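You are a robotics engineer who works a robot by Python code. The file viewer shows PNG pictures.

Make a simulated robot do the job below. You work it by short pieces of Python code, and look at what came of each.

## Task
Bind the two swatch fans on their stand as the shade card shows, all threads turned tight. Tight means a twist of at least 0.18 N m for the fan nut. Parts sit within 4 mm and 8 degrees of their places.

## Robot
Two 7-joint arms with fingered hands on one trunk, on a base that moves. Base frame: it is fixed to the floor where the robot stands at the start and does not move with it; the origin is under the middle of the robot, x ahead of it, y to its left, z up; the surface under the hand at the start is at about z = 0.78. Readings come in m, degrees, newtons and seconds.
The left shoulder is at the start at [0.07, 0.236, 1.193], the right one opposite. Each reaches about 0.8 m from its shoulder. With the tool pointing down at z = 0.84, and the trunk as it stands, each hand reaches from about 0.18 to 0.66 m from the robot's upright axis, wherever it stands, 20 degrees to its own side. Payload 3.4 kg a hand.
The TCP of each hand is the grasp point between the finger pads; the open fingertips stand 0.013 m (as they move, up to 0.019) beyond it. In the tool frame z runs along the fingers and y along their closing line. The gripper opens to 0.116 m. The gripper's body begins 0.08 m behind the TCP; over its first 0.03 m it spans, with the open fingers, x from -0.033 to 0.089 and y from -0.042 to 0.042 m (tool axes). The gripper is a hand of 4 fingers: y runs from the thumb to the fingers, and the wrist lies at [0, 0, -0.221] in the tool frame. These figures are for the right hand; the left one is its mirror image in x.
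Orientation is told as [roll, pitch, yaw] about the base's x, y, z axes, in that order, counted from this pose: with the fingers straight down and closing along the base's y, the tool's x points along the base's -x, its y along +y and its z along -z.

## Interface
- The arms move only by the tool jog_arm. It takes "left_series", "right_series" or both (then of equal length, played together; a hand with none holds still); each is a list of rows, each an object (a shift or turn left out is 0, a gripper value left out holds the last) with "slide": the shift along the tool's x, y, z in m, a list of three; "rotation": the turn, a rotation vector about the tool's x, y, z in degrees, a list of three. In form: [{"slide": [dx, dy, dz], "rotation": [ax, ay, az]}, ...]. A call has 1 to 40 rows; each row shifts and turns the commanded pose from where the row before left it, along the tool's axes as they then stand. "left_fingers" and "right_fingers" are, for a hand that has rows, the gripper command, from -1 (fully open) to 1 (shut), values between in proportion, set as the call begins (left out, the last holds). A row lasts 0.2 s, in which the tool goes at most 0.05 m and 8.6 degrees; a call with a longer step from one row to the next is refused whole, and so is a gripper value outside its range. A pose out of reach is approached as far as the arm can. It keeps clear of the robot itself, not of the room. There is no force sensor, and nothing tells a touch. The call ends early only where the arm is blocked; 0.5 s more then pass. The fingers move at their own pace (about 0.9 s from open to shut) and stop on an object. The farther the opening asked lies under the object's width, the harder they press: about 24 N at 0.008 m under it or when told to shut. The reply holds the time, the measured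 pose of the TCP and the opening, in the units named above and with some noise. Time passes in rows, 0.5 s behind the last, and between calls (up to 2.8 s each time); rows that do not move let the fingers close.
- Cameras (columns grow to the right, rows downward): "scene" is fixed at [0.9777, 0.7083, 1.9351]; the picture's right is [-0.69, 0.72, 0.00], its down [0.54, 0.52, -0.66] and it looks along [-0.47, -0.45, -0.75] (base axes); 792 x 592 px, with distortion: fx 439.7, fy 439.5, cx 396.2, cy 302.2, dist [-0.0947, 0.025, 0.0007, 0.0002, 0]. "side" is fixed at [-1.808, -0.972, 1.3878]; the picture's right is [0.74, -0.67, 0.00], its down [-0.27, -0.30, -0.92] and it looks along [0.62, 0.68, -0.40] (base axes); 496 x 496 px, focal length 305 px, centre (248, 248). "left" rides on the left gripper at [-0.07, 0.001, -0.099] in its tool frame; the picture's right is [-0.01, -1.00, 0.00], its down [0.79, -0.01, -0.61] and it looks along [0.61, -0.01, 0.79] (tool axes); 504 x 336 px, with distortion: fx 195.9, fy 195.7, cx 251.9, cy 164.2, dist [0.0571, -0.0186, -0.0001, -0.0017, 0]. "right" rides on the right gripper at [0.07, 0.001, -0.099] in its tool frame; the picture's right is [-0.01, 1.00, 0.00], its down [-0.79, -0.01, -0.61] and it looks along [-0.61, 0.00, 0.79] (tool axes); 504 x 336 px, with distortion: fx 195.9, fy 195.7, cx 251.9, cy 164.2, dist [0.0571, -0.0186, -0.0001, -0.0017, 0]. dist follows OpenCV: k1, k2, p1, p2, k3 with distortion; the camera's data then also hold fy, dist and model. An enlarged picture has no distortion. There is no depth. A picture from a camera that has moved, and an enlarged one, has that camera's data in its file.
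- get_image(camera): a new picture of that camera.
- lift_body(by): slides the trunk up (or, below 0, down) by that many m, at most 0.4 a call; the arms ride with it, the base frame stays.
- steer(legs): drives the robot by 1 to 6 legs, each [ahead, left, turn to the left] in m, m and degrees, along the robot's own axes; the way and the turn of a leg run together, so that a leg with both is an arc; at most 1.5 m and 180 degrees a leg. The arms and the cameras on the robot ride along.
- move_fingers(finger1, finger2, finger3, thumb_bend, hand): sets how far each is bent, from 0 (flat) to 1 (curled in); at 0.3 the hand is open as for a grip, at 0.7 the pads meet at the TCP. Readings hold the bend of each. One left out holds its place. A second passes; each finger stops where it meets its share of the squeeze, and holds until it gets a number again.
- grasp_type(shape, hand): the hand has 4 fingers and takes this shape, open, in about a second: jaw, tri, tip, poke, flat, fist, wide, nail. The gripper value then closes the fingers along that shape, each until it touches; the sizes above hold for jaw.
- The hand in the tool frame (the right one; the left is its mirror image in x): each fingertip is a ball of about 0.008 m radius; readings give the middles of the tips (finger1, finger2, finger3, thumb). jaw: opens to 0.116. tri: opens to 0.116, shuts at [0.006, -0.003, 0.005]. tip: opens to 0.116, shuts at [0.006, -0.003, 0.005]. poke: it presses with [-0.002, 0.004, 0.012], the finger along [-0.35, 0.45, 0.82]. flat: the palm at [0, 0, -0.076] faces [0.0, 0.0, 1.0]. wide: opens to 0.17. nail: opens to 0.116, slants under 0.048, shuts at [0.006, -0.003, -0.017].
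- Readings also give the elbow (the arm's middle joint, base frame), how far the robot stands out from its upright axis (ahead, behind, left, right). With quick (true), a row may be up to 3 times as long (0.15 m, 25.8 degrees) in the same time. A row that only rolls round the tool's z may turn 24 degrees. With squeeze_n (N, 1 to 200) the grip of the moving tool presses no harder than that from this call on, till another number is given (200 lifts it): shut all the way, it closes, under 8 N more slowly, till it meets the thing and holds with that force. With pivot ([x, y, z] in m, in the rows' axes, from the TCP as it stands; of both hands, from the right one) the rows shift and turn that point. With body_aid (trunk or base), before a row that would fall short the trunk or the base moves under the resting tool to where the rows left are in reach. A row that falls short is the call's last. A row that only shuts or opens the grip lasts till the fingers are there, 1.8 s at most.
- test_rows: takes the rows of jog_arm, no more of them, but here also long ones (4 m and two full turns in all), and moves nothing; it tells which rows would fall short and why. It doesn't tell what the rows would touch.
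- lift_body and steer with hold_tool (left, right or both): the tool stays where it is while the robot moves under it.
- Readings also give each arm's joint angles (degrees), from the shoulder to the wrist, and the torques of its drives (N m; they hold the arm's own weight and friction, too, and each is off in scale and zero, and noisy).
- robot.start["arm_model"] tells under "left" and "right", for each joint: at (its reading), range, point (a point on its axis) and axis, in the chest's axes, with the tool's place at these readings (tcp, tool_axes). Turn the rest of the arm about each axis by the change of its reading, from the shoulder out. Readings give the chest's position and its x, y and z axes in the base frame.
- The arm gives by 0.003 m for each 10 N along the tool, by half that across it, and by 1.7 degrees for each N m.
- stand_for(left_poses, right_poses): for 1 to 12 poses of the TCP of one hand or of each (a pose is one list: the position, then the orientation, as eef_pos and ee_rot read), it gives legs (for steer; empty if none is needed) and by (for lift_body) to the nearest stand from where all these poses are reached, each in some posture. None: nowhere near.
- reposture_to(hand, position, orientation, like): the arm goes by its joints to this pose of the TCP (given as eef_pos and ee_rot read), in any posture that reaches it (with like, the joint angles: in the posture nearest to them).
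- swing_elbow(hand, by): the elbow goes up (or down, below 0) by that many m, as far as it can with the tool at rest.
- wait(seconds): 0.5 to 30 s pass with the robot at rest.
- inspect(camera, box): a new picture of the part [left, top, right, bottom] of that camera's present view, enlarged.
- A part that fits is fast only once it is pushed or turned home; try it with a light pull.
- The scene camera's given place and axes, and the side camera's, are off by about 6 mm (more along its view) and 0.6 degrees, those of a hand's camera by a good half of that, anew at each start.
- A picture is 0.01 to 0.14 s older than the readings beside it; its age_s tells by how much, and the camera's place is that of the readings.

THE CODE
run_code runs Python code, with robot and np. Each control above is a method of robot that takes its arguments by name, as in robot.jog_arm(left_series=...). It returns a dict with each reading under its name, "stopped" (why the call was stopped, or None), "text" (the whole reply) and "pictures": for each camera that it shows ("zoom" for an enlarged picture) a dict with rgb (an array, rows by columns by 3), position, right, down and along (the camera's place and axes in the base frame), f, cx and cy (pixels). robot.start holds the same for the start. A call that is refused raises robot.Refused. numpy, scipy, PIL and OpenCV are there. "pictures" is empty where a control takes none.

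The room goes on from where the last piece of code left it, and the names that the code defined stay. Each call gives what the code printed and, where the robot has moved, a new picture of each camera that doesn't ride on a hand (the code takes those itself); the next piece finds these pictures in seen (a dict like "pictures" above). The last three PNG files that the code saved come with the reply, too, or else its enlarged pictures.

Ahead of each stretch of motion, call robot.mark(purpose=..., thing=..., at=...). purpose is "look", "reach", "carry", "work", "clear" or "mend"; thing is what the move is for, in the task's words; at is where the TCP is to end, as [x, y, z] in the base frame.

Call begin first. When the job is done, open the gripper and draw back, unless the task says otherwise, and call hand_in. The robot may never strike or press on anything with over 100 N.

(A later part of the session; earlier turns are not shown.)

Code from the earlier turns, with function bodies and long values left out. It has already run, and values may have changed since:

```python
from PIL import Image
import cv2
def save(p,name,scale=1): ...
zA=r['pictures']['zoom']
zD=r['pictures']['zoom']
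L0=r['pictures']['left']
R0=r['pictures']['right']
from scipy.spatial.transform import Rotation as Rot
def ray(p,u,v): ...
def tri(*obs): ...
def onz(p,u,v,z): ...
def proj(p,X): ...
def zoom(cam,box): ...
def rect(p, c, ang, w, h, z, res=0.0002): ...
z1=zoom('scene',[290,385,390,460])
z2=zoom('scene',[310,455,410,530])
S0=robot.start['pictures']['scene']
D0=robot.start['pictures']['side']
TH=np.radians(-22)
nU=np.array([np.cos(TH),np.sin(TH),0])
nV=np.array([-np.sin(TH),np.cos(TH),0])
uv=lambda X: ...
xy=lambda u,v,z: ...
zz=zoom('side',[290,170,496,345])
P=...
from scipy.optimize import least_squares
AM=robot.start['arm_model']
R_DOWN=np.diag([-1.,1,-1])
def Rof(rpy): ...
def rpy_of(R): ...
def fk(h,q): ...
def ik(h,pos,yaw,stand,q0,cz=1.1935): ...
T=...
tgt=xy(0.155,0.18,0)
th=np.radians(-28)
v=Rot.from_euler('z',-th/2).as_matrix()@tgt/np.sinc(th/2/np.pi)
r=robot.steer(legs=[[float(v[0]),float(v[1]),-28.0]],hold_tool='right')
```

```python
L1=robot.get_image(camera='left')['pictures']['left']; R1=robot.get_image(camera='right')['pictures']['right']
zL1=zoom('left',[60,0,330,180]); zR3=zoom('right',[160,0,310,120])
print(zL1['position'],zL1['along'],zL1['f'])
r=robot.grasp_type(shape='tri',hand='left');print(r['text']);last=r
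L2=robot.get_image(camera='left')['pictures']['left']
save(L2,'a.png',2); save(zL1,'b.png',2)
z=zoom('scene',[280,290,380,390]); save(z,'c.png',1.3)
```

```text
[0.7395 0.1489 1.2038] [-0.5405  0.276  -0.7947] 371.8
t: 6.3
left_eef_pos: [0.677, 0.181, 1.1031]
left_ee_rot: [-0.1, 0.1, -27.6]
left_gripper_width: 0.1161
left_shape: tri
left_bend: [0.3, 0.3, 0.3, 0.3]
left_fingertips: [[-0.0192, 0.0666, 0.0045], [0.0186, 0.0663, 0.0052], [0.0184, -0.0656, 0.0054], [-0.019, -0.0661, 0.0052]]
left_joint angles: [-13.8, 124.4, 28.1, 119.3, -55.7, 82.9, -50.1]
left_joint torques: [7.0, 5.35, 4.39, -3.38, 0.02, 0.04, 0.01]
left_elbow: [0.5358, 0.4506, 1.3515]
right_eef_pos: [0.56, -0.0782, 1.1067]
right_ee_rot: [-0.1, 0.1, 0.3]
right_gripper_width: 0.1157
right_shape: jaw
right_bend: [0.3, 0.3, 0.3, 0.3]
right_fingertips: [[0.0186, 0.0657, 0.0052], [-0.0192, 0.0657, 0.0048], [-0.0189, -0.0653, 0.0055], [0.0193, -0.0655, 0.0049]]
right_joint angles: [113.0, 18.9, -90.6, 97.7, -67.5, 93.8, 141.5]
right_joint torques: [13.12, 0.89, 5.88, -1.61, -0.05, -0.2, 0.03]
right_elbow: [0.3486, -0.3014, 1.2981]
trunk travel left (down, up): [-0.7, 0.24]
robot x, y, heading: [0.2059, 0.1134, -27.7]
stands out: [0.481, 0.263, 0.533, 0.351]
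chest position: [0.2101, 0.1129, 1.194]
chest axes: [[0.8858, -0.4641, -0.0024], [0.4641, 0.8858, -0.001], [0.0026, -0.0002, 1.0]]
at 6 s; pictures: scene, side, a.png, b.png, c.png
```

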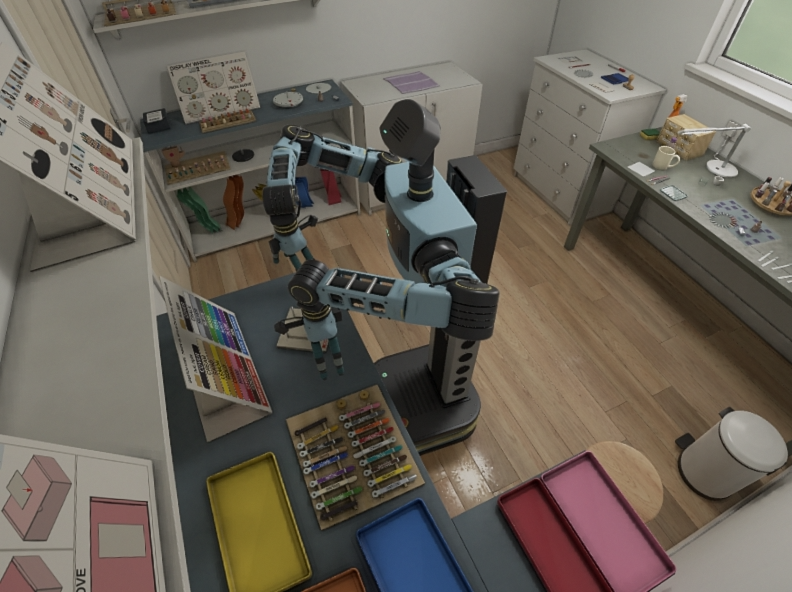

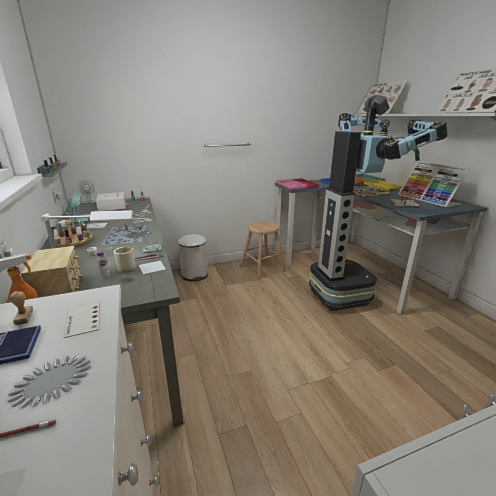

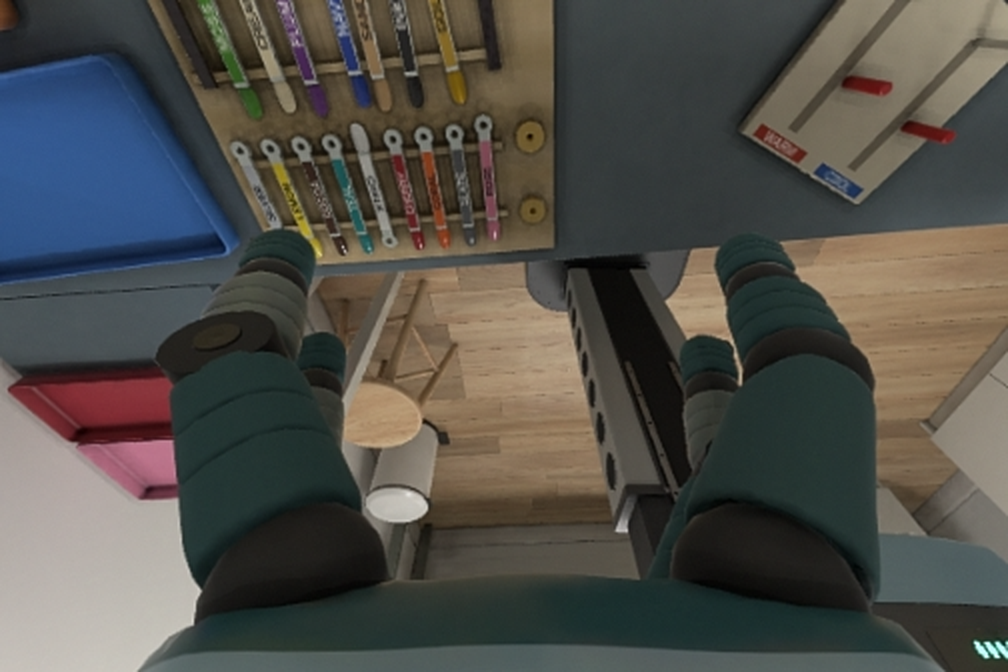

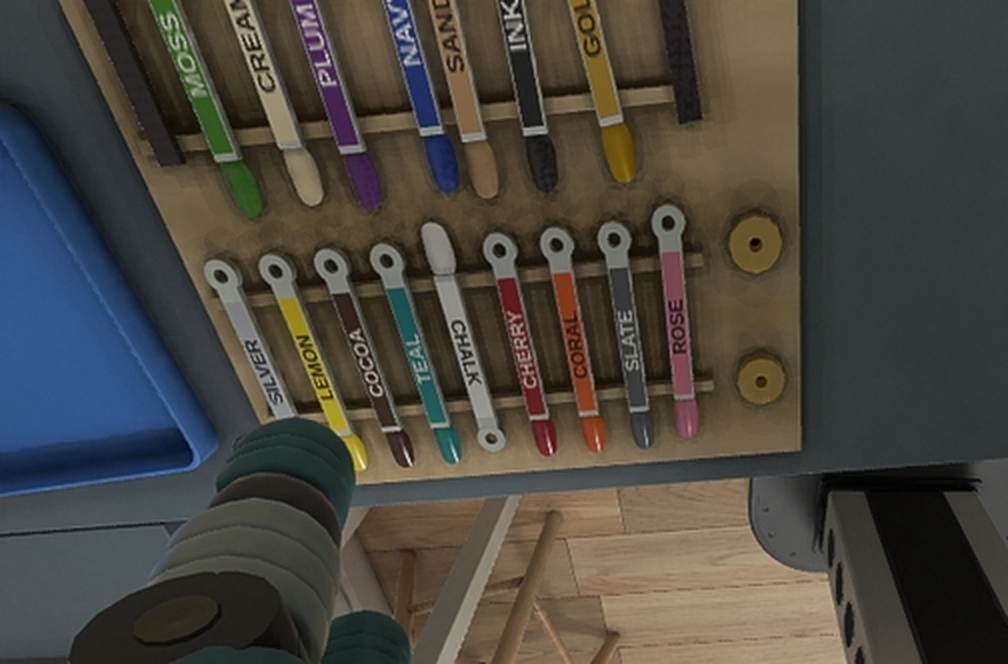

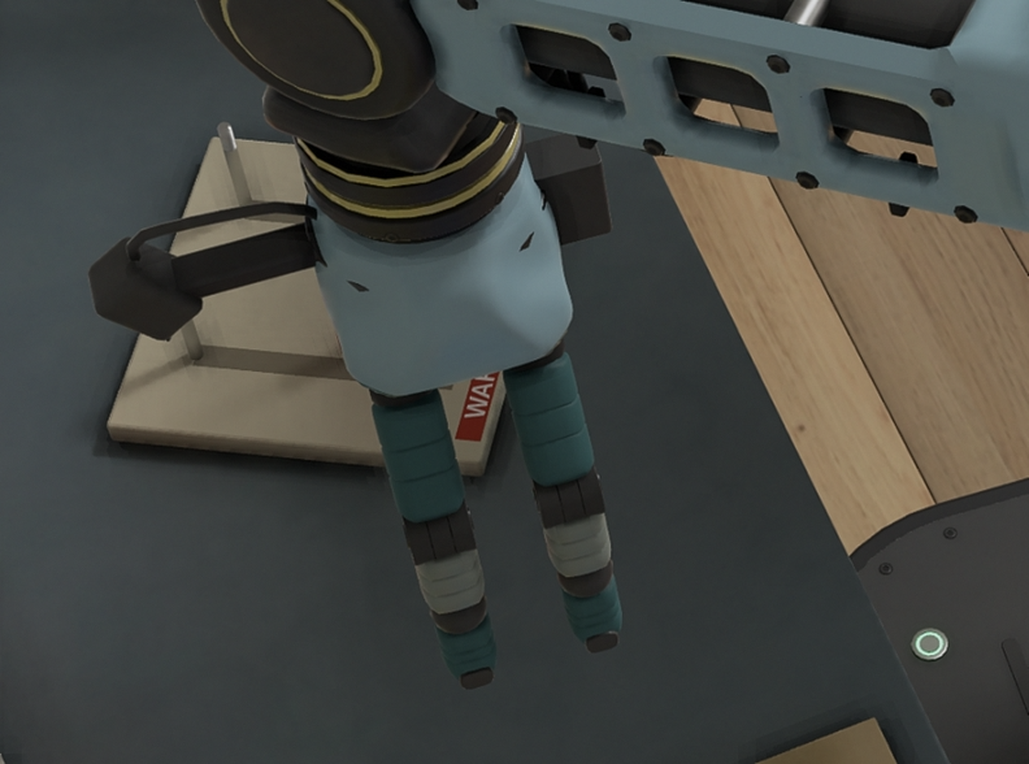

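```python
from scipy.spatial.transform import Slerp
from scipy.ndimage import gaussian_filter1d
def pose(h): return np.array(last[h+'_eef_pos'],float),Rof(last[h+'_ee_rot'])
def plan(p0,R0,wps,step=0.04,astep=7.5,rnd=0.015,acc=0.016,end=None,n=None):
    """wps: list of (pos,R or None). Rounded polyline, eased in and out. Returns poses per row."""
    P=[np.array(p0,float)];Rs=[R0]
    for p,R in wps: P.append(np.array(p,float));Rs.append(Rs[-1] if R is None else R)
    k=step/np.radians(astep)
    d=[max(np.linalg.norm(P[i+1]-P[i]),k*Rot.from_matrix(Rs[i+1]@Rs[i].T).magnitude(),1e-6) for i in range(len(P)-1)]
    s=np.r_[0,np.cumsum(d)];L=s[-1];N=max(int(L/0.0005),10);ss=np.linspace(0,L,N)
    X=np.stack([np.interp(ss,s,np.array(P)[:,j]) for j in range(3)],1)
    if len(P)>2 and rnd>0:
        m=min(int(4*rnd/(L/N))+1,N-1);Xe=np.r_[2*X[0]-X[m:0:-1],X,2*X[-1]-X[-2:-m-2:-1]]
        X=gaussian_filter1d(Xe,rnd/(L/N),axis=0,mode='nearest')[m:m+N];X[0]=P[0];X[-1]=P[-1]
    sl=Slerp(s,Rot.from_matrix(np.array(Rs)))
    ae=acc if end is None else end
    v=np.minimum(step,np.minimum(np.sqrt(2*acc*ss)+acc/4,np.sqrt(2*ae*(L-ss))+ae/4))
    t=np.r_[0,np.cumsum(np.diff(ss)/((v[1:]+v[:-1])/2))]
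    nn=max(1,int(np.ceil(t[-1]))) if n is None else n
    sk=np.clip(np.interp(np.linspace(0,t[-1],nn+1)[1:],t,ss),0,L)
    return [(np.array([np.interp(q,ss,X[:,j]) for j in range(3)]),sl(q).as_matrix()) for q in sk]
def rows_of(p0,R0,ps):
    out=[];p,R=p0,R0
    for q,Q in ps:
        out.append({'slide':[float(x) for x in R.T@(q-p)],'rotation':[float(x) for x in Rot.from_matrix(R.T@Q).as_rotvec(degrees=True)]});p,R=q,Q
    return out
gval=lambda w: float(np.clip(1-2*w/0.116,-1,1))
def show(h='left'):
    print('t',last['t'],h,last[h+'_eef_pos'],last[h+'_ee_rot'],'w',last[h+'_gripper_width'],'q',last[h+'_joint angles'],'stop',last['stopped'])
def go(h,wps,w=None,g=None,squeeze=None,test=False,pre=0,**kw):
    global last
    p0,R0=pose(h);rows=[{}]*pre+rows_of(p0,R0,plan(p0,R0,wps,**kw))
    if test: return robot.test_rows(**{h+'_series':rows})['text']
    a={h+'_series':rows}
    if w is not None: a[h+'_fingers']=gval(w)
    if g is not None: a[h+'_fingers']=g
    if squeeze is not None: a['squeeze_n']=squeeze
    last=robot.jog_arm(**a);show(h);return last
def mark(p,t,at): robot.mark(purpose=p,thing=t,at=[float(x) for x in at])
Y=lambda yaw: Rof([0,0,yaw])
print('cocoa eye',tri((zA,440,352),(zL1,331/2,267/2)),'rose',tri((zA,353,153),(zL1,668/2,222/2)),'chalk',tri((zA,535,229),(zL1,491/2,438/2)))
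e=tri((zA,440,352),(zL1,331/2,267/2))[0]
tl=e-0.050*nU;tl[2]=0.865
pl,Rl=pose('left');pr,Rr=pose('right')
tr=xy(0.42,-0.22,0.93)
a=plan(pl,Rl,[(tl+[0,0,0.05],Y(-22)),(tl,None)]);b=plan(pr,Rr,[(tr,Y(47))]);n=max(len(a),len(b))
a=plan(pl,Rl,[(tl+[0,0,0.05],Y(-22)),(tl,None)],n=n);b=plan(pr,Rr,[(tr,Y(47))],n=n)
ra,rb=rows_of(pl,Rl,a),rows_of(pr,Rr,b)
print(n,robot.test_rows(left_series=ra,right_series=rb)['text'])
```

```text
cocoa eye (array([0.7407, 0.3695, 0.7859]), array([0.0026, 0.0026])) rose (array([0.6782, 0.202 , 0.7785]), array([0.0022, 0.0022])) chalk (array([0.6239, 0.3543, 0.7837]), array([0.0022, 0.0022]))
12 every row is in reach
left fingertips at the last pose, as now bent (base frame): [[0.736, 0.442, 0.862], [0.7, 0.456, 0.862], [0.651, 0.334, 0.862], [0.686, 0.32, 0.862]]
right fingertips at the last pose, as now bent (base frame): [[0.244, -0.33, 0.924], [0.27, -0.302, 0.924], [0.366, -0.392, 0.924], [0.34, -0.42, 0.924]]
at 6 s; pictures: scene, side
```

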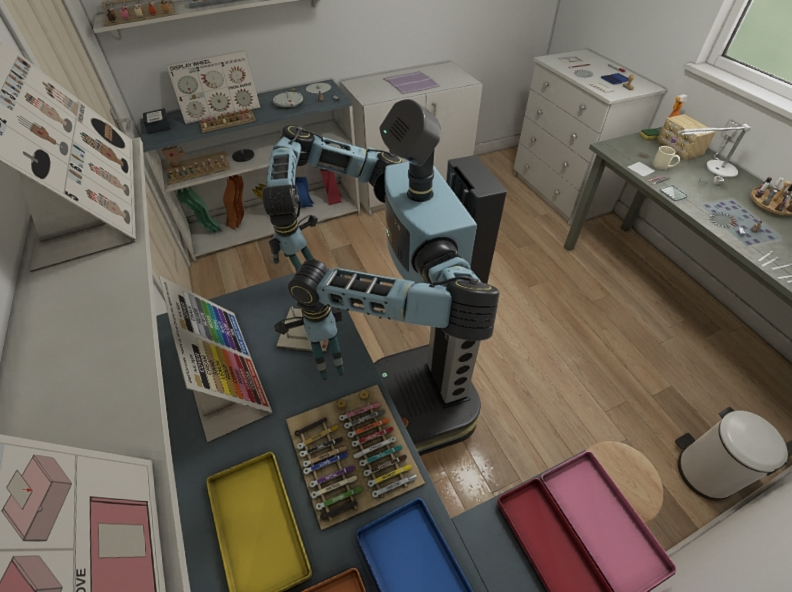

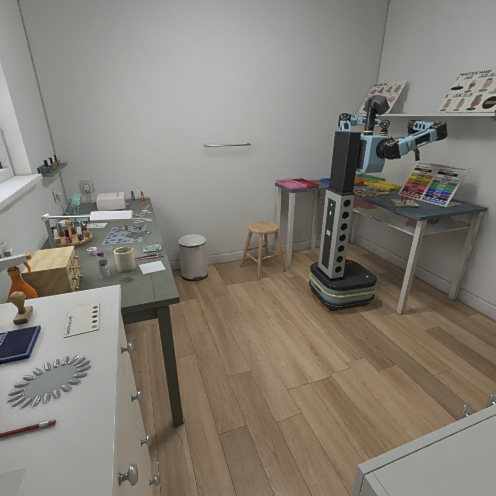

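```python
HIST=[('L1',L1,dict(last))]
mark('reach','COCOA swatch stick',tl)
last=robot.jog_arm(left_series=ra,right_series=rb,left_fingers=gval(0.016));print(last['text'])
L3=robot.get_image(camera='left')['pictures']['left']; R2=robot.get_image(camera='right')['pictures']['right']
HIST.append(('L3',L3,dict(last)))
save(L3,'a.png',2); save(R2,'b.png',2)
q=proj(S0,pose('left')[0])[0]
z=zoom('scene',[q[0]-50,q[1]-50,q[0]+50,q[1]+25]); save(z,'c.png',1.3)
```

```text
t: 9.7
left_eef_pos: [0.6925, 0.3864, 0.8669]
left_ee_rot: [0.0, -0.1, -22.1]
left_gripper_width: 0.0161
left_shape: tri
left_bend: [0.65, 0.65, 0.65, 0.64]
left_fingertips: [[-0.0189, 0.0153, 0.0052], [0.0186, 0.0166, 0.0046], [0.0188, -0.0155, 0.0045], [-0.0196, -0.0164, 0.0049]]
left_joint angles: [21.3, 110.9, -54.6, 118.8, -86.5, 53.2, -70.3]
left_joint torques: [4.19, 9.91, 4.22, -1.24, 0.06, 0.04, -0.01]
left_elbow: [0.4904, 0.5277, 1.2715]
right_eef_pos: [0.3082, -0.3611, 0.9281]
right_ee_rot: [0.3, -0.1, 46.9]
right_gripper_width: 0.1157
right_shape: jaw
right_bend: [0.3, 0.3, 0.3, 0.3]
right_fingertips: [[0.0186, 0.0657, 0.0052], [-0.0192, 0.0657, 0.0048], [-0.0189, -0.0653, 0.0055], [0.0193, -0.0655, 0.0049]]
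right_joint angles: [96.4, 102.9, -105.2, 134.2, -97.1, 84.8, 47.3]
right_joint torques: [5.2, -1.02, 5.3, 2.18, 0.0, -0.08, 0.06]
right_elbow: [0.0017, -0.3558, 1.1817]
left joints allow a turn about the tool's z of: [100.0, -240.0]
right joints allow a turn about the tool's z of: [120.0, -220.0]
trunk travel left (down, up): [-0.7, 0.24]
robot x, y, heading: [0.2059, 0.1134, -27.7]
stands out: [0.4, 0.263, 0.562, 0.574]
chest position: [0.2074, 0.1117, 1.1932]
chest axes: [[0.8858, -0.4641, -0.0011], [0.4641, 0.8858, -0.0002], [0.0011, -0.0004, 1.0]]
at 10 s; pictures: scene, side, a.png, b.png, c.png
```

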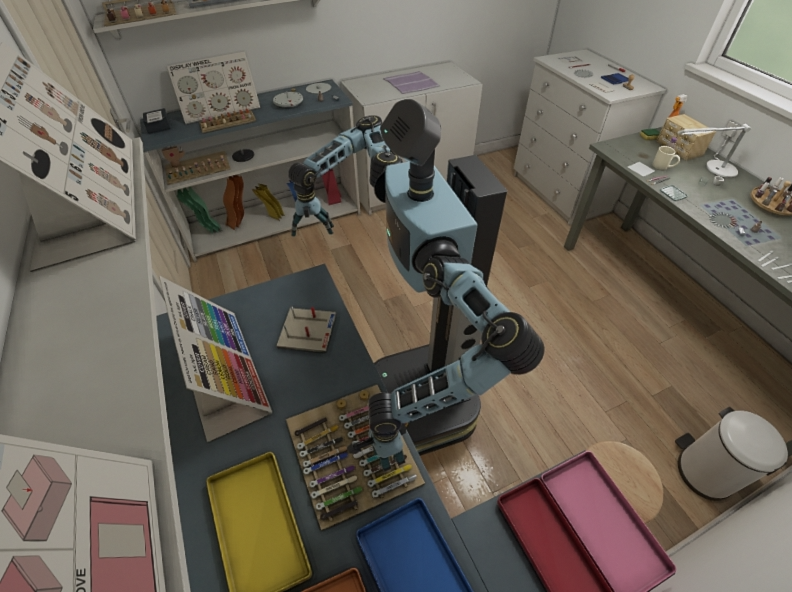

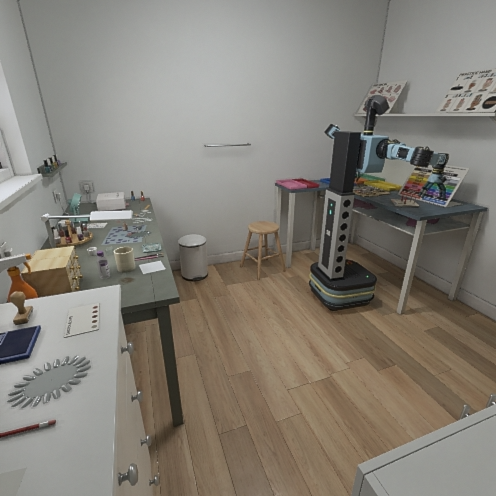

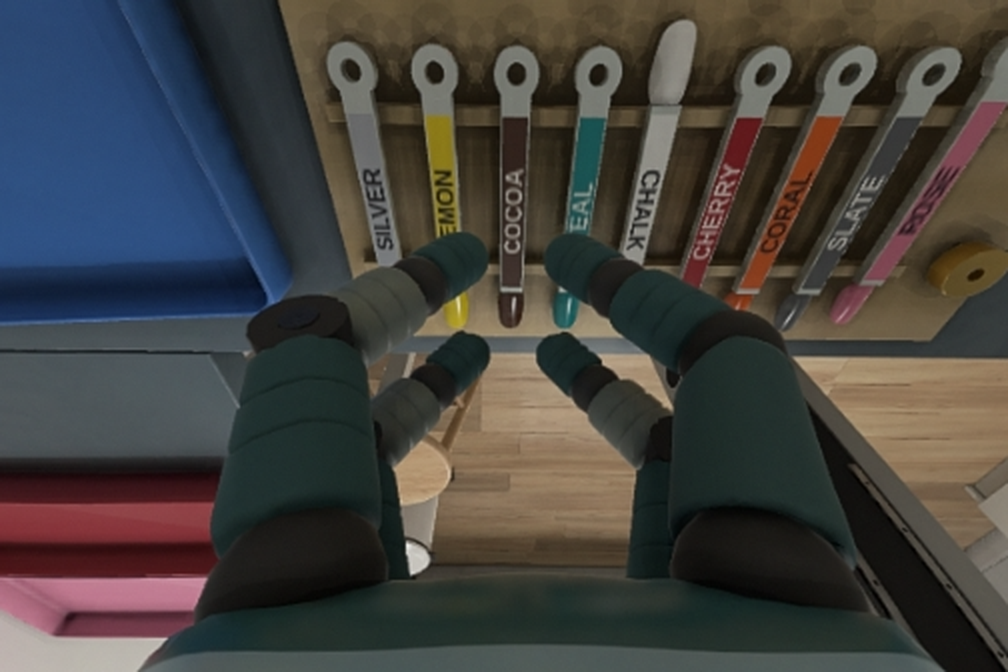

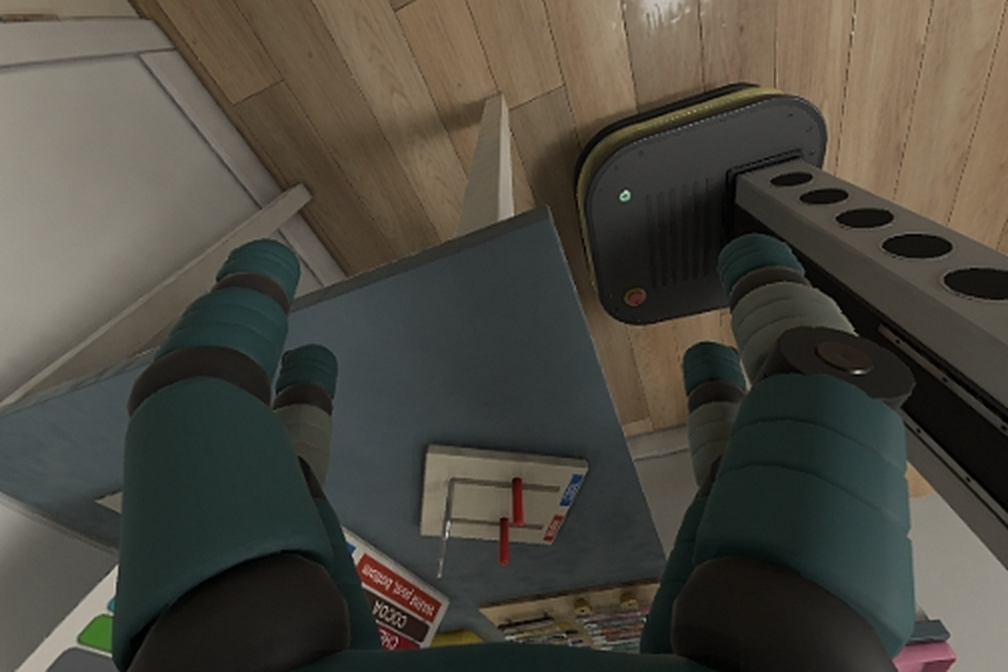

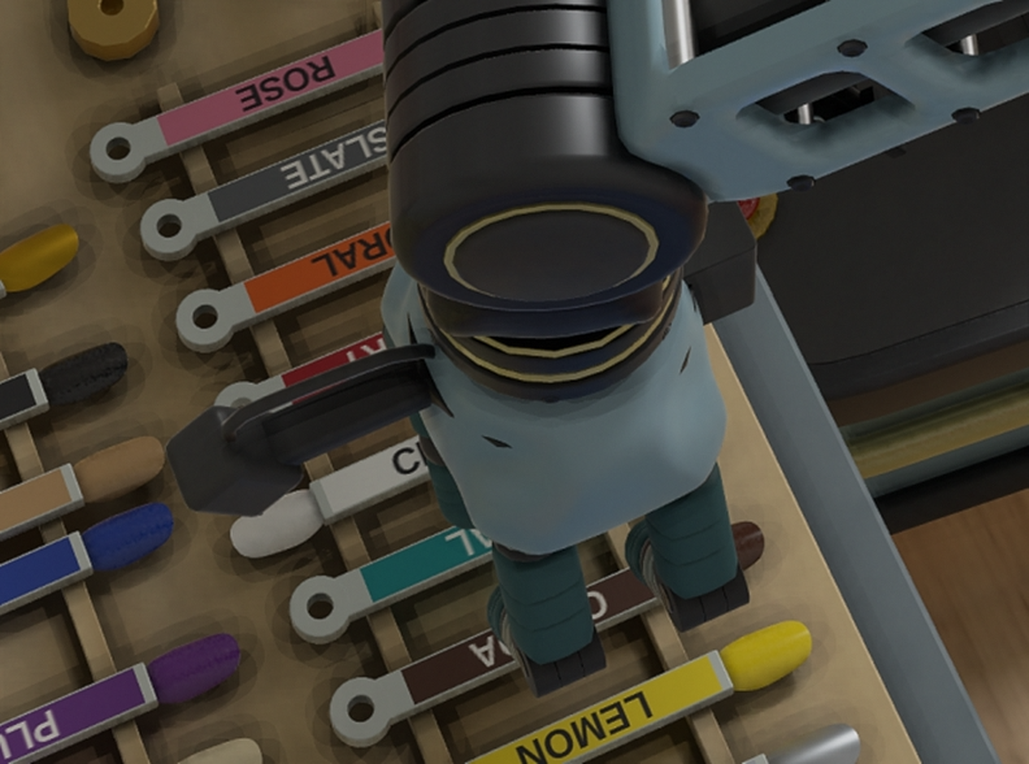

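```python
zL3=zoom('left',[150,0,370,140]); zL3b=zoom('left',[330,0,504,160]); zL3c=zoom('left',[222,10,298,60]); zL3f=zoom('left',[195,105,320,205])
zR4=zoom('right',[200,210,305,295])
save(zL3,'a.png',2);save(zL3f,'b.png',2);save(zR4,'c.png',2)
def camtool(p,rd,h='left'):
    P=np.array(rd[h+'_eef_pos']);R=Rof(rd[h+'_ee_rot'])
    return R.T@(p['position']-P),R.T@np.stack([p['right'],p['down'],p['along']],1)
for n,p,rd in HIST: print(n,*camtool(p,rd))
print(camtool(L0,robot.start))
P,R=pose('left')
for t in last['left_fingertips']: print(t,proj(zL3f,P+R@np.array(t))*2)
print(zL3f['f'])
```

```text
L1 [-0.0701  0.0003 -0.1008] [[-0.0098  0.7957  0.6055]
 [-1.     -0.0088 -0.0044]
 [ 0.0017 -0.6055  0.7958]]
L3 [-0.0697  0.0007 -0.1009] [[-0.0081  0.7942  0.6076]
 [-0.9999 -0.0064 -0.0051]
 [-0.0002 -0.6077  0.7942]]
(array([-0.0683, -0.001 , -0.0983]), array([[-0.0082,  0.794 ,  0.6078],
       [-0.9999, -0.0059, -0.0057],
       [-0.0009, -0.6077,  0.7941]]))
[-0.0189, 0.0153, 0.0052] [[296.2575 118.1896]]
[0.0186, 0.0166, 0.0046] [[308.6665 448.7817]]
[0.0188, -0.0155, 0.0045] [[613.1013 452.7125]]
[-0.0196, -0.0164, 0.0049] [[656.3474 115.0247]]
651.9
at 10 s; pictures: a.png, b.png, c.png
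```

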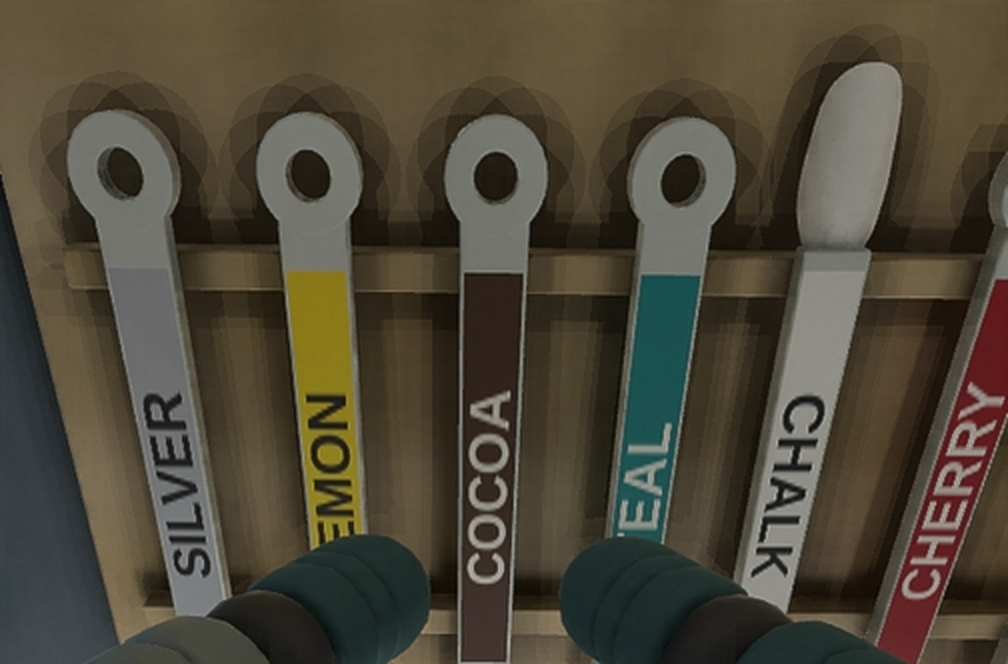

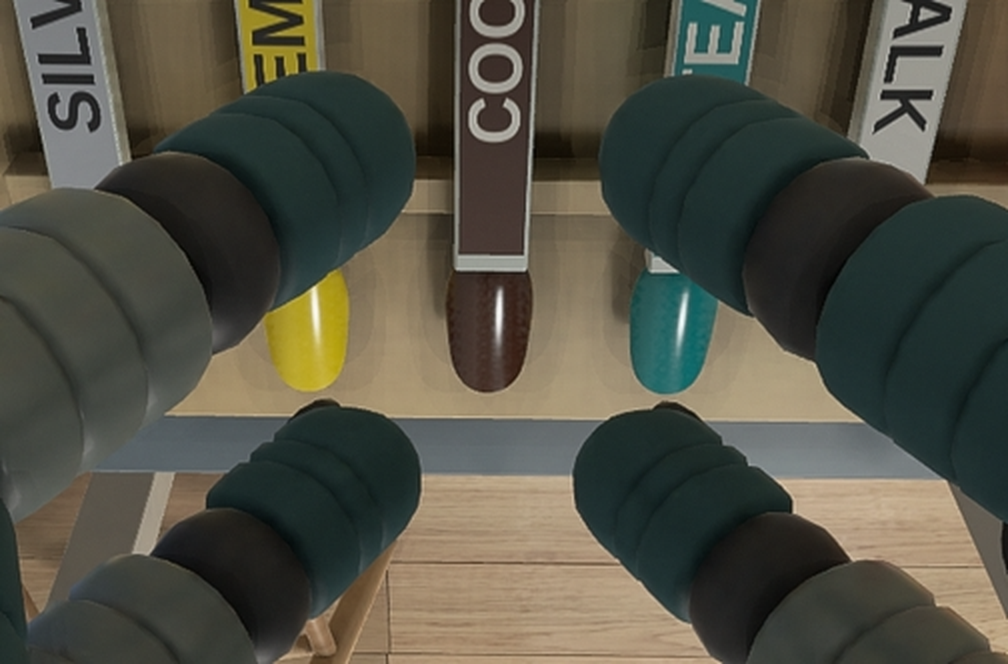

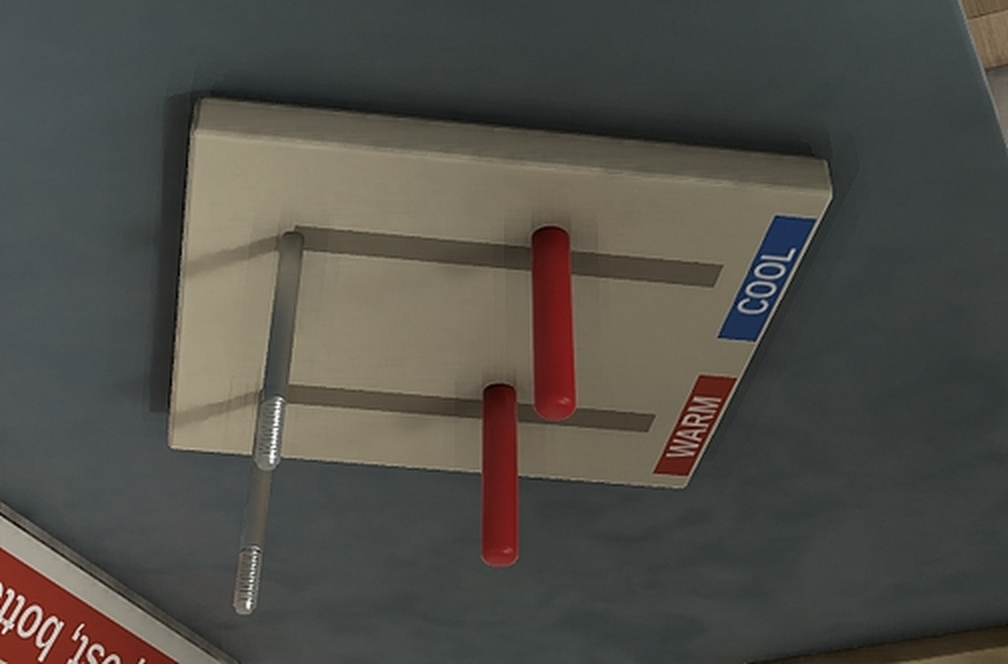

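```python
from scipy.ndimage import map_coordinates, gaussian_filter
def samp(p,X,img=None):
    g=p['rgb'].astype(float).mean(2) if img is None else img
    q=proj(p,X.reshape(-1,3));return map_coordinates(g,[q[:,1],q[:,0]],order=1,cval=np.nan).reshape(X.shape[:-1])
def fit_eye(p,X0,ax=None,ay=None,sc=1.0,drop=0.13,it=3):
    X0=np.array(X0,float);ax=np.array([1.,0,0]) if ax is None else ax;ay=np.array([0,1.,0]) if ay is None else ay
    an=np.radians(np.arange(0,360,6));D=np.cos(an)[:,None]*ax+np.sin(an)[:,None]*ay;rr=np.arange(0.001,0.0105,0.00005)*sc
    for _ in range(it):
        I=samp(p,X0+D[:,None,:]*rr[None,:,None]);k=np.argmin(abs(rr-0.0056*sc));top=np.nanmedian(I[:,k])
        pi,po=[],[]
        for j in range(len(an)):
            b=I[j]<top*(1-drop)
            if b[k] or np.isnan(I[j,k]): continue
            a=np.where(b[:k])[0];c=np.where(b[k:])[0]
            u=np.array([np.cos(an[j]),np.sin(an[j])])
            if len(a): pi.append(u*(rr[a[-1]]+0.000025))
            if len(c): po.append(u*(rr[k+c[0]]-0.000025))
        pi=np.array(pi).reshape(-1,2)*1000;po=np.array(po).reshape(-1,2)*1000
        s=least_squares(lambda x:np.r_[np.linalg.norm(pi-x[:2],axis=1)-x[2],np.linalg.norm(po-x[:2],axis=1)-x[3]],[0,0,3.6*sc,7.8*sc],loss='cauchy',f_scale=0.1)
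        X0=X0+(s.x[0]*ax+s.x[1]*ay)/1000
    return X0,s.x[2],s.x[3],np.median(abs(s.fun))
OBS=[] # (point, camera group, picture, u, v)
def addeye(n,grp,p,u,v,z=0.80):
    X,ri,ro,e=fit_eye(p,onz(p,u,v,z));q=proj(p,X)[0];OBS.append((n,grp,p,*q));print(n,grp,np.round(q-[u,v],1),X,round(ri,2),round(ro,2),round(e,2))
for n,q in dict(SILVER=(121,173),LEMON=(309,176),COCOA=(496,178),TEAL=(684,180)).items(): addeye(n,'L',zL3,q[0]/2,q[1]/2)
for n,q in dict(CHERRY=(764,73),CORAL=(849,73),SLATE=(932,74)).items():
    qq=proj(zL3b,onz(L3,q[0]/2,q[1]/2,0.8))[0];addeye(n,'L',zL3b,*qq)
for n,q in dict(SILVER=(222,275),LEMON=(275,270),COCOA=(331,266),TEAL=(385,261),CHALK=(491,438),CHERRY=(499,250),CORAL=(556,244),SLATE=(614,239),ROSE=(668,222)).items(): addeye(n,'L',zL1,q[0]/2,q[1]/2)
for n,q in dict(ROSE=(622,379),SLATE=(680,467),CORAL=(721,572),CHERRY=(764,680),GOLD=(132,713),INK=(160,806)).items(): addeye(n,'S',z1,q[0]/1.5,q[1]/1.5)
for n,q in dict(TEAL=(628,91),COCOA=(673,206),LEMON=(720,325),SILVER=(769,447),PLUM=(60,339),CREAM=(78,463),MOSS=(131,598)).items(): addeye(n,'S',z2,q[0]/1.5,q[1]/1.5)
r=robot.get_image(camera='left');print(r.keys(),r['text'])
```

```text
SILVER L [-0.7  0.3] [0.7644 0.416  0.8   ] 3.6 7.93 0.03
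LEMON L [-0.7 -0.1] [0.7533 0.389  0.8   ] 3.6 7.94 0.03
COCOA L [-0.4 -0. ] [0.7423 0.362  0.8   ] 3.61 7.93 0.05
TEAL L [-0.8  0.3] [0.7312 0.3349 0.8   ] 3.62 7.93 0.04
CHERRY L [1.  1.5] [0.709  0.2806 0.8   ] 3.63 7.95 0.03
CORAL L [0.4 1.2] [0.6979 0.2534 0.8   ] 3.62 7.97 0.04
SLATE L [1.3 0.6] [0.6867 0.2262 0.8   ] 3.62 8.01 0.04
SILVER L [-1.   0.4] [0.7658 0.4148 0.8   ] 3.68 7.75 0.05
LEMON L [-0.1  0.2] [0.7549 0.3879 0.8   ] 3.74 7.69 0.08
COCOA L [-0.5 -0.3] [0.7439 0.3611 0.8   ] 3.72 7.71 0.06
TEAL L [ 0.3 -0.4] [0.7329 0.3343 0.8   ] 3.72 7.73 0.06
CHALK L [-0.3 -0. ] [0.6306 0.3462 0.8   ] 3.77 7.83 0.11
CHERRY L [-0.3 -0.1] [0.711  0.2806 0.8   ] 3.7 7.69 0.08
CORAL L [-0.2  0.3] [0.7    0.2537 0.8   ] 3.7 7.78 0.08
SLATE L [-0.5  0. ] [0.6891 0.2268 0.8   ] 3.69 7.8 0.08
ROSE L [-0.4  0.2] [0.6834 0.1993 0.8   ] 3.7 7.79 0.08
ROSE S [-0.3 -1. ] [0.6802 0.2113 0.8   ] 3.67 7.84 0.04
SLATE S [ 0.1 -0.1] [0.6858 0.239  0.8   ] 3.68 7.84 0.04
CORAL S [ 0.5 -0.1] [0.6967 0.266  0.8   ] 3.66 7.82 0.03
CHERRY S [ 0.4 -0. ] [0.7077 0.2929 0.8   ] 3.66 7.84 0.03
GOLD S [-0.4 -0.3] [0.8154 0.1922 0.8   ] 3.65 7.84 0.03
INK S [ 0.5 -0.7] [0.8243 0.2146 0.8   ] 3.65 7.82 0.03
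TEAL S [-0.3 -0.4] [0.7296 0.3469 0.8   ] 3.67 7.84 0.02
COCOA S [ 0.2 -0.5] [0.7405 0.3739 0.8   ] 3.65 7.85 0.03
LEMON S [ 0.3 -0.8] [0.7514 0.4009 0.8   ] 3.65 7.84 0.03
SILVER S [ 0.1 -0.5] [0.7623 0.4278 0.8   ] 3.65 7.85 0.03
PLUM S [ 0.5 -0.5] [0.8571 0.2954 0.8   ] 3.65 7.85 0.03
CREAM S [0.5 0.4] [0.8715 0.3196 0.8   ] 3.65 7.86 0.03
MOSS S [0.9 0.2] [0.8812 0.3501 0.8   ] 3.64 7.84 0.03
dict_keys(['stopped', 'text', 'taken', 'pictures']) taken
at 10 s; pictures: none, as the robot has not moved
```

```python
def tealmask(p):
    a=p['rgb'].astype(float);s=a.sum(2)+1
    return gaussian_filter(((a[...,1]+a[...,2])/2-a[...,0])/s,0.6)
def cap(p,c,r,a0,a1,thr=0.07):
    m=tealmask(p);out=[]
    for a in np.radians(np.linspace(a0,a1,12)):
        rr=np.linspace(0.6*r,1.4*r,160);u=c[0]+rr*np.cos(a);v=c[1]-rr*np.sin(a)
        val=map_coordinates(m,[v,u],order=1);g=-np.gradient(gaussian_filter1d(val,2));k=np.argmax(g);out.append((u[k],v[k]))
    return np.array(out)
CAPS=[]
rd3=HIST[1][2];rd1=HIST[0][2]
CAPS+=[(zL3f,rd3,[-0.019,0.016,0.005],cap(zL3f,(162,81),46,-35,85)),(zL3f,rd3,[-0.019,-0.016,0.005],cap(zL3f,(346,82),46,110,215)),
       (zL3f,rd3,[0.019,0.016,0.005],cap(zL3f,(172,241),38,-30,85)),(zL3f,rd3,[0.019,-0.016,0.005],cap(zL3f,(325,242),38,100,210))]
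rd0=robot.start
CAPS+=[(L0,rd0,[-0.019,0.066,0.005],cap(L0,(139,133),18,0,130)),(L0,rd0,[-0.019,-0.066,0.005],cap(L0,(377,135),18,55,180)),
       (L0,rd0,[0.019,0.066,0.005],cap(L0,(161,178),12,0,110)),(L0,rd0,[0.019,-0.066,0.005],cap(L0,(352,180),12,70,180))]
def draw(p,pts,name,sc=2,col=(255,0,255),crop=None):
    im=cv2.resize(p['rgb'],None,fx=sc,fy=sc,interpolation=cv2.INTER_CUBIC)
    for q in pts:
        if np.all(np.isfinite(q)) and abs(q).max()<1e4: cv2.circle(im,(int(round((q[0]+.5)*sc-.5)),int(round((q[1]+.5)*sc-.5))),1,col,-1)
    Image.fromarray(im).save(name)
draw(zL3f,np.vstack([c[3] for c in CAPS[:4]]),'a.png');draw(L0,np.vstack([c[3] for c in CAPS[4:]]),'b.png')
CT0=np.array([-0.0695,0.0003,-0.0995]);RT0=(camtool(L3,rd3)[1]+camtool(L1,rd1)[1]+camtool(L0,rd0)[1])/3
RT0=Rot.from_matrix(RT0).as_matrix()
def adj(p,x):
    Rc=np.stack([p['right'],p['down'],p['along']],1);Rc=Rot.from_matrix(Rc).as_matrix();R2=Rc@Rot.from_rotvec(x[3:6]).as_matrix()
    q=dict(p);q['position']=p['position']+Rc@x[:3];q['right'],q['down'],q['along']=R2.T;return q
def intool(p):
    q=dict(p);q['position']=CT0;q['right'],q['down'],q['along']=RT0.T;return q
names=sorted({o[0] for o in OBS if sum(k[0]==o[0] for k in OBS)>1})
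def res(x,pr=False):
    xl,xs,rt=x[:6],x[6:12],x[12];zz=x[13];Xs=np.c_[x[14:].reshape(-1,2),np.full(len(names),zz)];r=[]
    for n,g,p,u,v in OBS:
        if n not in names: continue
        o,d=ray(adj(p,xl if g=='L' else xs),u,v);e=Xs[names.index(n)]-o;e=e-d*(e@d);r+=list(e/0.0004)
    rc=[]
    for p,rd,c,pts in CAPS:
        pa=adj(intool(p),xl)
        for u,v in pts:
            o,d=ray(pa,u,v);e=np.array(c)-o;rc.append((np.linalg.norm(e-d*(e@d))-rt)/0.0008)
    if pr: print(np.round(np.array(rc).reshape(-1,12)*0.8,1),np.round(np.array(r).reshape(-1,3)*0.4,1))
    return np.r_[r,rc,xl[:3]/0.003,xl[3:]/0.006,xs[:3]/0.007,xs[3:]/0.0105,(rt-0.008)/0.0005]
x0=np.r_[np.zeros(12),0.008,0.8,np.array([onz(*[o for o in OBS if o[0]==n][0][2:],0.8)[:2] for n in names]).ravel()]
s=least_squares(res,x0,loss='soft_l1',x_scale=0.001);res(s.x,True);XL,XS=s.x[:6],s.x[6:12]
print(XL,XS,s.x[12:14]);print(dict(zip(names,s.x[14:].reshape(-1,2))));print(adj(intool(L3),XL)['position'])
```

```text
[[ 0.2  0.2  0.2  0.4  0.4  0.3  0.2  0.1  0.1  0.  -0.1 -0.1]
 [ 0.   0.1  0.   0.   0.1  0.1  0.2  0.2 -0.  -0.   0.  -0. ]
 [-0.2  0.   0.1  0.2  0.4  0.6  0.6  2.3  0.7  0.5  0.4  0.3]
 [ 0.4  0.4  0.5  0.6  0.5  0.4  0.5  0.2 -0.2 -0.2 -0.3 -0.5]
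 [ 0.  -0.3 -0.6 -0.4 -0.1 -0.3 -0.4 -0.4 -0.4 -0.5 -0.7 -0.1]
 [-0.1 -0.5 -0.4 -0.2 -0.1 -0.2 -0.  -0.1 -0.1 -0.2 -0.1 -0.2]
 [-0.8 -0.7 -0.6 -0.4 -0.4 -0.3 -0.1 -0.   0.1  0.  -0.1 -0.2]
 [-0.  -0.1 -0.2 -0.1 -0.1 -0.3 -0.1  0.2 -0.  -0.4 -0.2  1. ]] [[-0.1  0.   0. ]
 [-0.   0.   0. ]
 [-0.  -0.   0. ]
 [-0.  -0.   0. ]
 [ 0.  -0.  -0. ]
 [ 0.   0.  -0. ]
 [ 0.1  0.  -0.1]
 [ 0.1  0.   0. ]
 [ 0.   0.   0. ]
 [ 0.   0.   0. ]
 [ 0.   0.   0. ]
 [-0.  -0.  -0. ]
 [-0.  -0.  -0. ]
 [-0.1 -0.   0. ]
 [-0.  -0.1 -0. ]
 [ 0.   0.1 -0. ]
 [-0.   0.  -0. ]
 [-0.   0.   0. ]
 [-0.   0.  -0. ]
 [-0.   0.   0. ]
 [ 0.  -0.   0. ]
 [ 0.  -0.   0. ]
 [ 0.  -0.1  0. ]]
[-0.0034 -0.0042 -0.0001 -0.0083 -0.0007 -0.0019] [-0.0041  0.0001  0.0075 -0.0006 -0.0038  0.005 ] [0.0078 0.799 ]
{'CHERRY': array([0.7128, 0.284 ]), 'COCOA': array([0.7456, 0.3646]), 'CORAL': array([0.7018, 0.2571]), 'LEMON': array([0.7565, 0.3914]), 'ROSE': array([0.6853, 0.2027]), 'SILVER': array([0.7674, 0.4183]), 'SLATE': array([0.6909, 0.2302]), 'TEAL': array([0.7346, 0.3377])}
[-0.0729  0.0037 -0.097 ]
at 10 s; pictures: a.png, b.png
```

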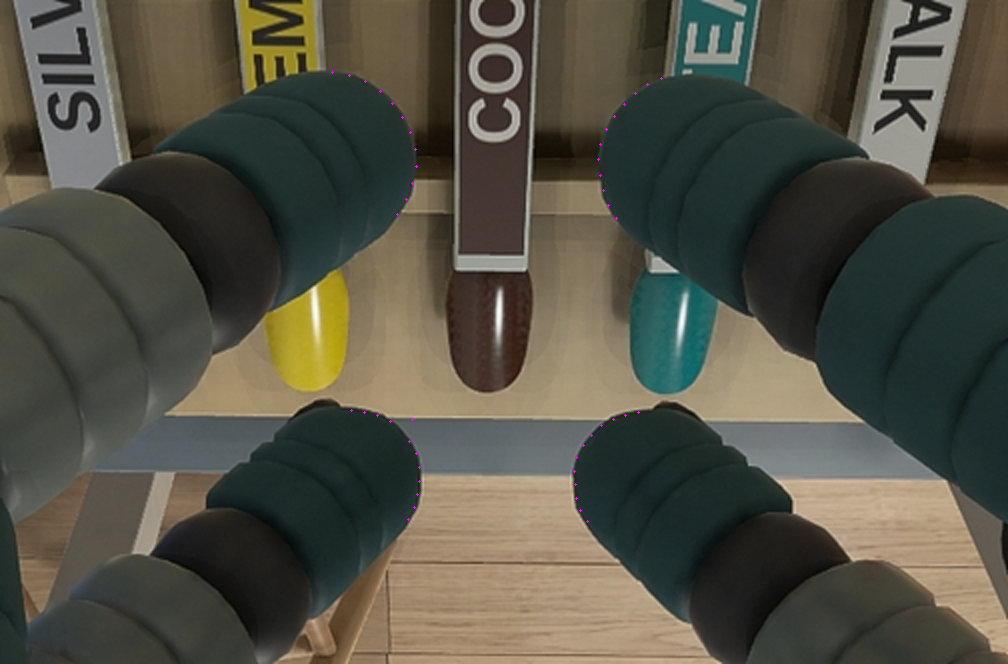

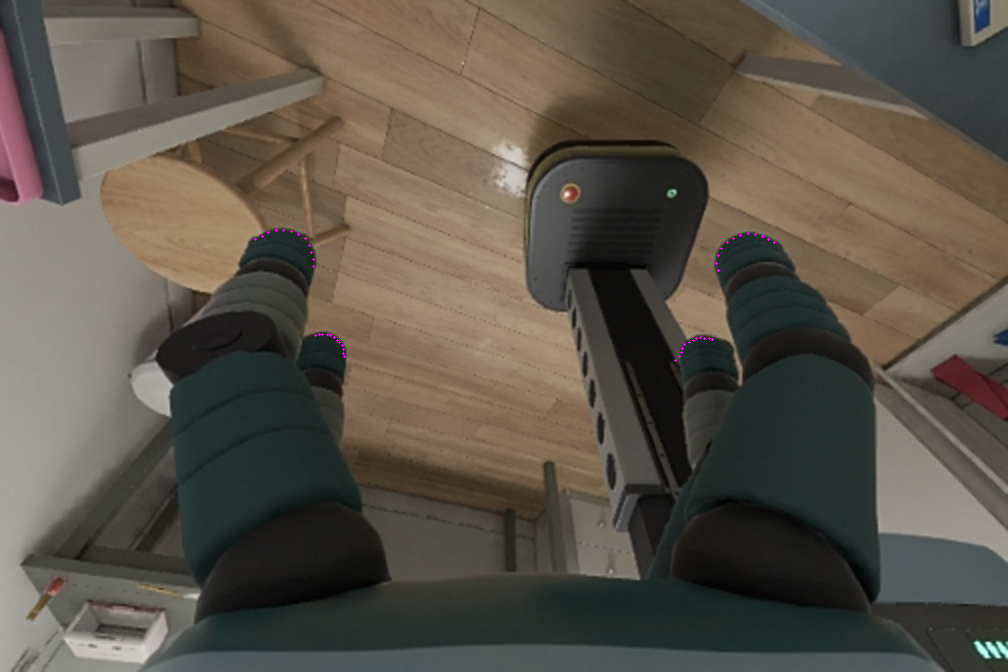

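```python
def cam(box=None):
    p=robot.get_image(camera='left')['pictures']['left'] if box is None else zoom('left',box)
    return adj(p,XL)
def tcp_cam(p):
    # pose of the TCP from a calibrated left picture
    t=adj(intool(L3),XL);Rt=np.stack([t['right'],t['down'],t['along']],1);Rc=np.stack([p['right'],p['down'],p['along']],1)
    R=Rc@Rt.T;return p['position']-R@t['position'],R
def plane(p,O,ax,ay,w,h,res=0.0001):
    W,H=int(w/res),int(h/res);U,V=np.meshgrid(np.arange(W),np.arange(H))
    X=O+((U-W/2)*res)[...,None]*ax-((V-H/2)*res)[...,None]*ay
    q=proj(p,X.reshape(-1,3)).reshape(H,W,2).astype(np.float32)
    return cv2.remap(p['rgb'],q[...,0],q[...,1],cv2.INTER_CUBIC)
def grid(im,res=0.0001,d=0.005):
    im=im.copy();H,W=im.shape[:2];s=d/res
    for k in range(-40,41):
        u=int(round(W/2+k*s));v=int(round(H/2+k*s));c=(255,255,0) if k==0 else (0,255,255)
        if 0<=u<W: im[::6,u]=c
        if 0<=v<H: im[v,::6]=c
    return im
EZ=np.array([0,0,1.])
pc=cam([400,10,490,90]);print(tcp_cam(pc)[0],pose('left')[0])
E=np.r_[0.6909,0.2302,0.799]
a=grid(plane(pc,E+0.0055*nV-0.015*nU,-nU,EZ,0.06,0.03,0.00005),0.00005)
pd=cam([222,10,298,140]);E=np.r_[0.7456,0.3646,0.799]
b=grid(plane(adj(zL3,XL),E-0.05*nU,-nU,-nV,0.12,0.04))
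Image.fromarray(np.vstack([a,b])).save('a.png');save(pc,'b.png',2)
```

```text
[0.6928 0.3867 0.8683] [0.6925 0.3864 0.8669]
at 10 s; pictures: a.png, b.png
```

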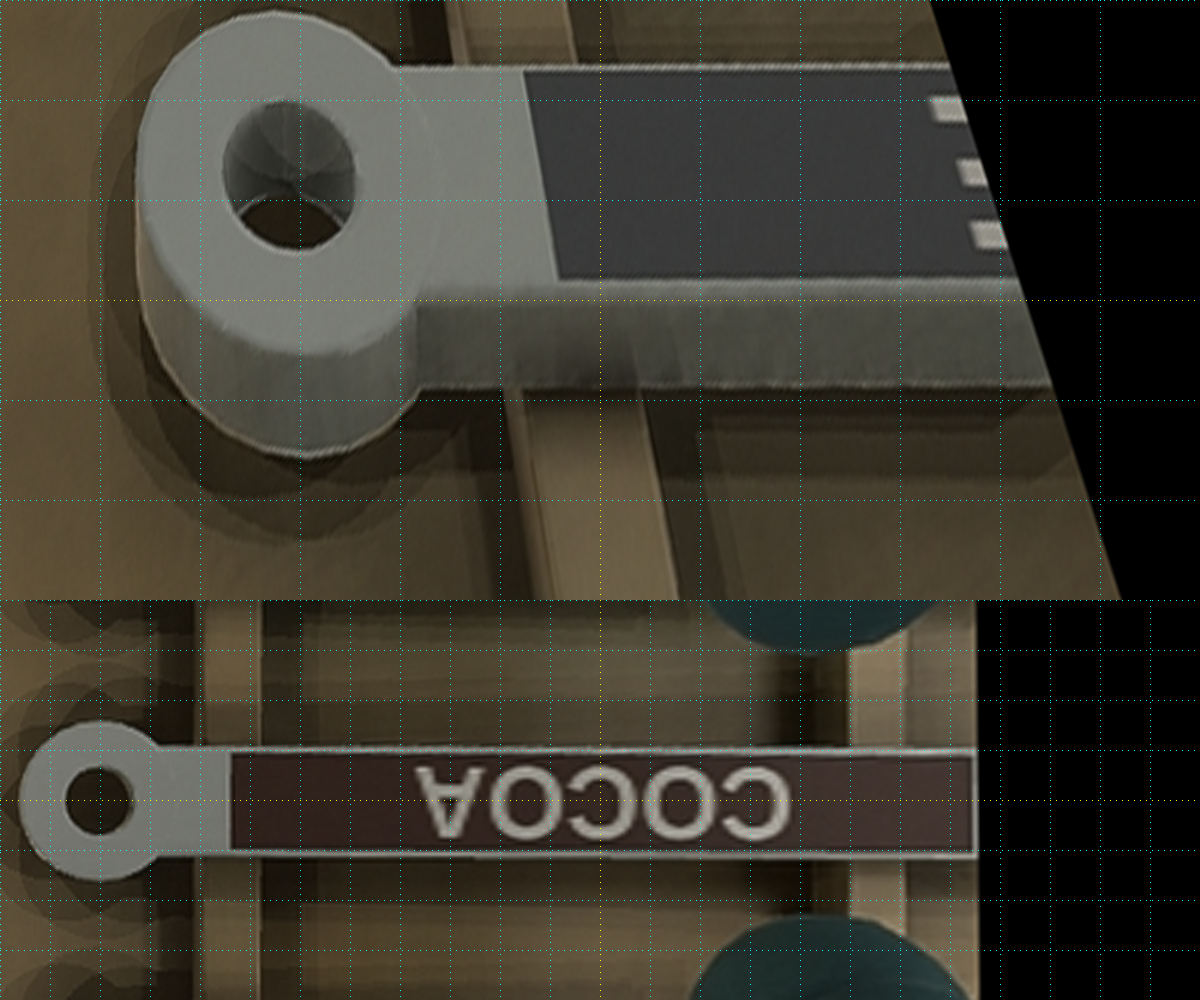

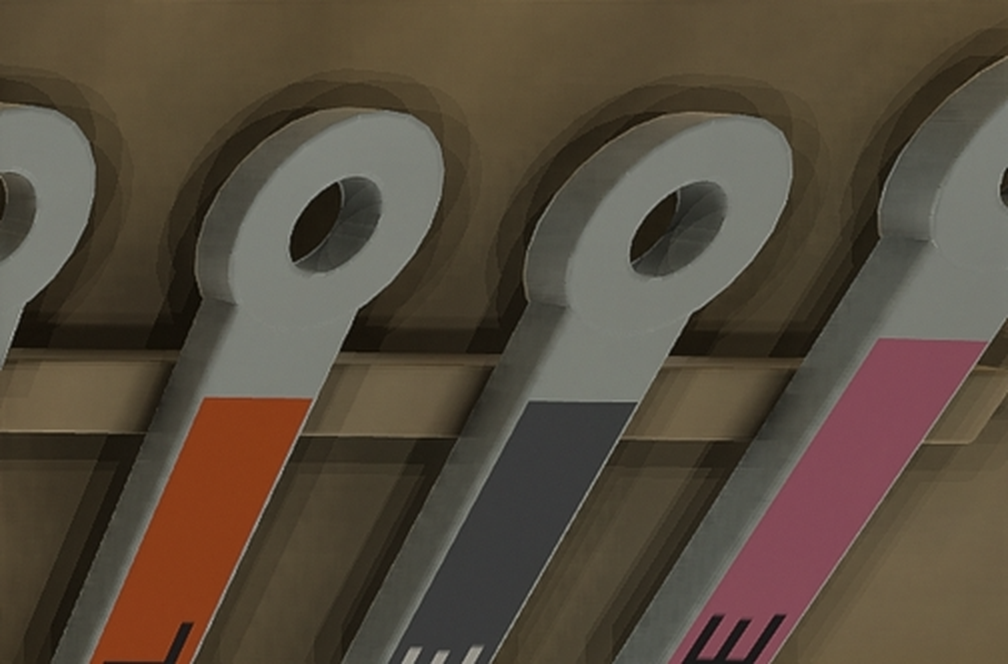

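```python
pf=adj(intool(zoom('left',[110,100,400,240])),XL)
ex,ey,ez=np.eye(3)
a=grid(plane(pf,np.array([-0.019,0,-0.015]),-ey,-ez,0.14,0.08,0.000125),0.000125)
Image.fromarray(a).save('a.png')
pr=zoom('right',[215,230,240,295]);save(pr,'b.png',2);print(pr['f'],pr['position'],np.linalg.norm(pr['position']-[0.55,-0.179,0.845]))
```

```text
1033.5 [ 0.2584 -0.4121  1.0264] 0.41505677924833373
at 10 s; pictures: a.png, b.png
```

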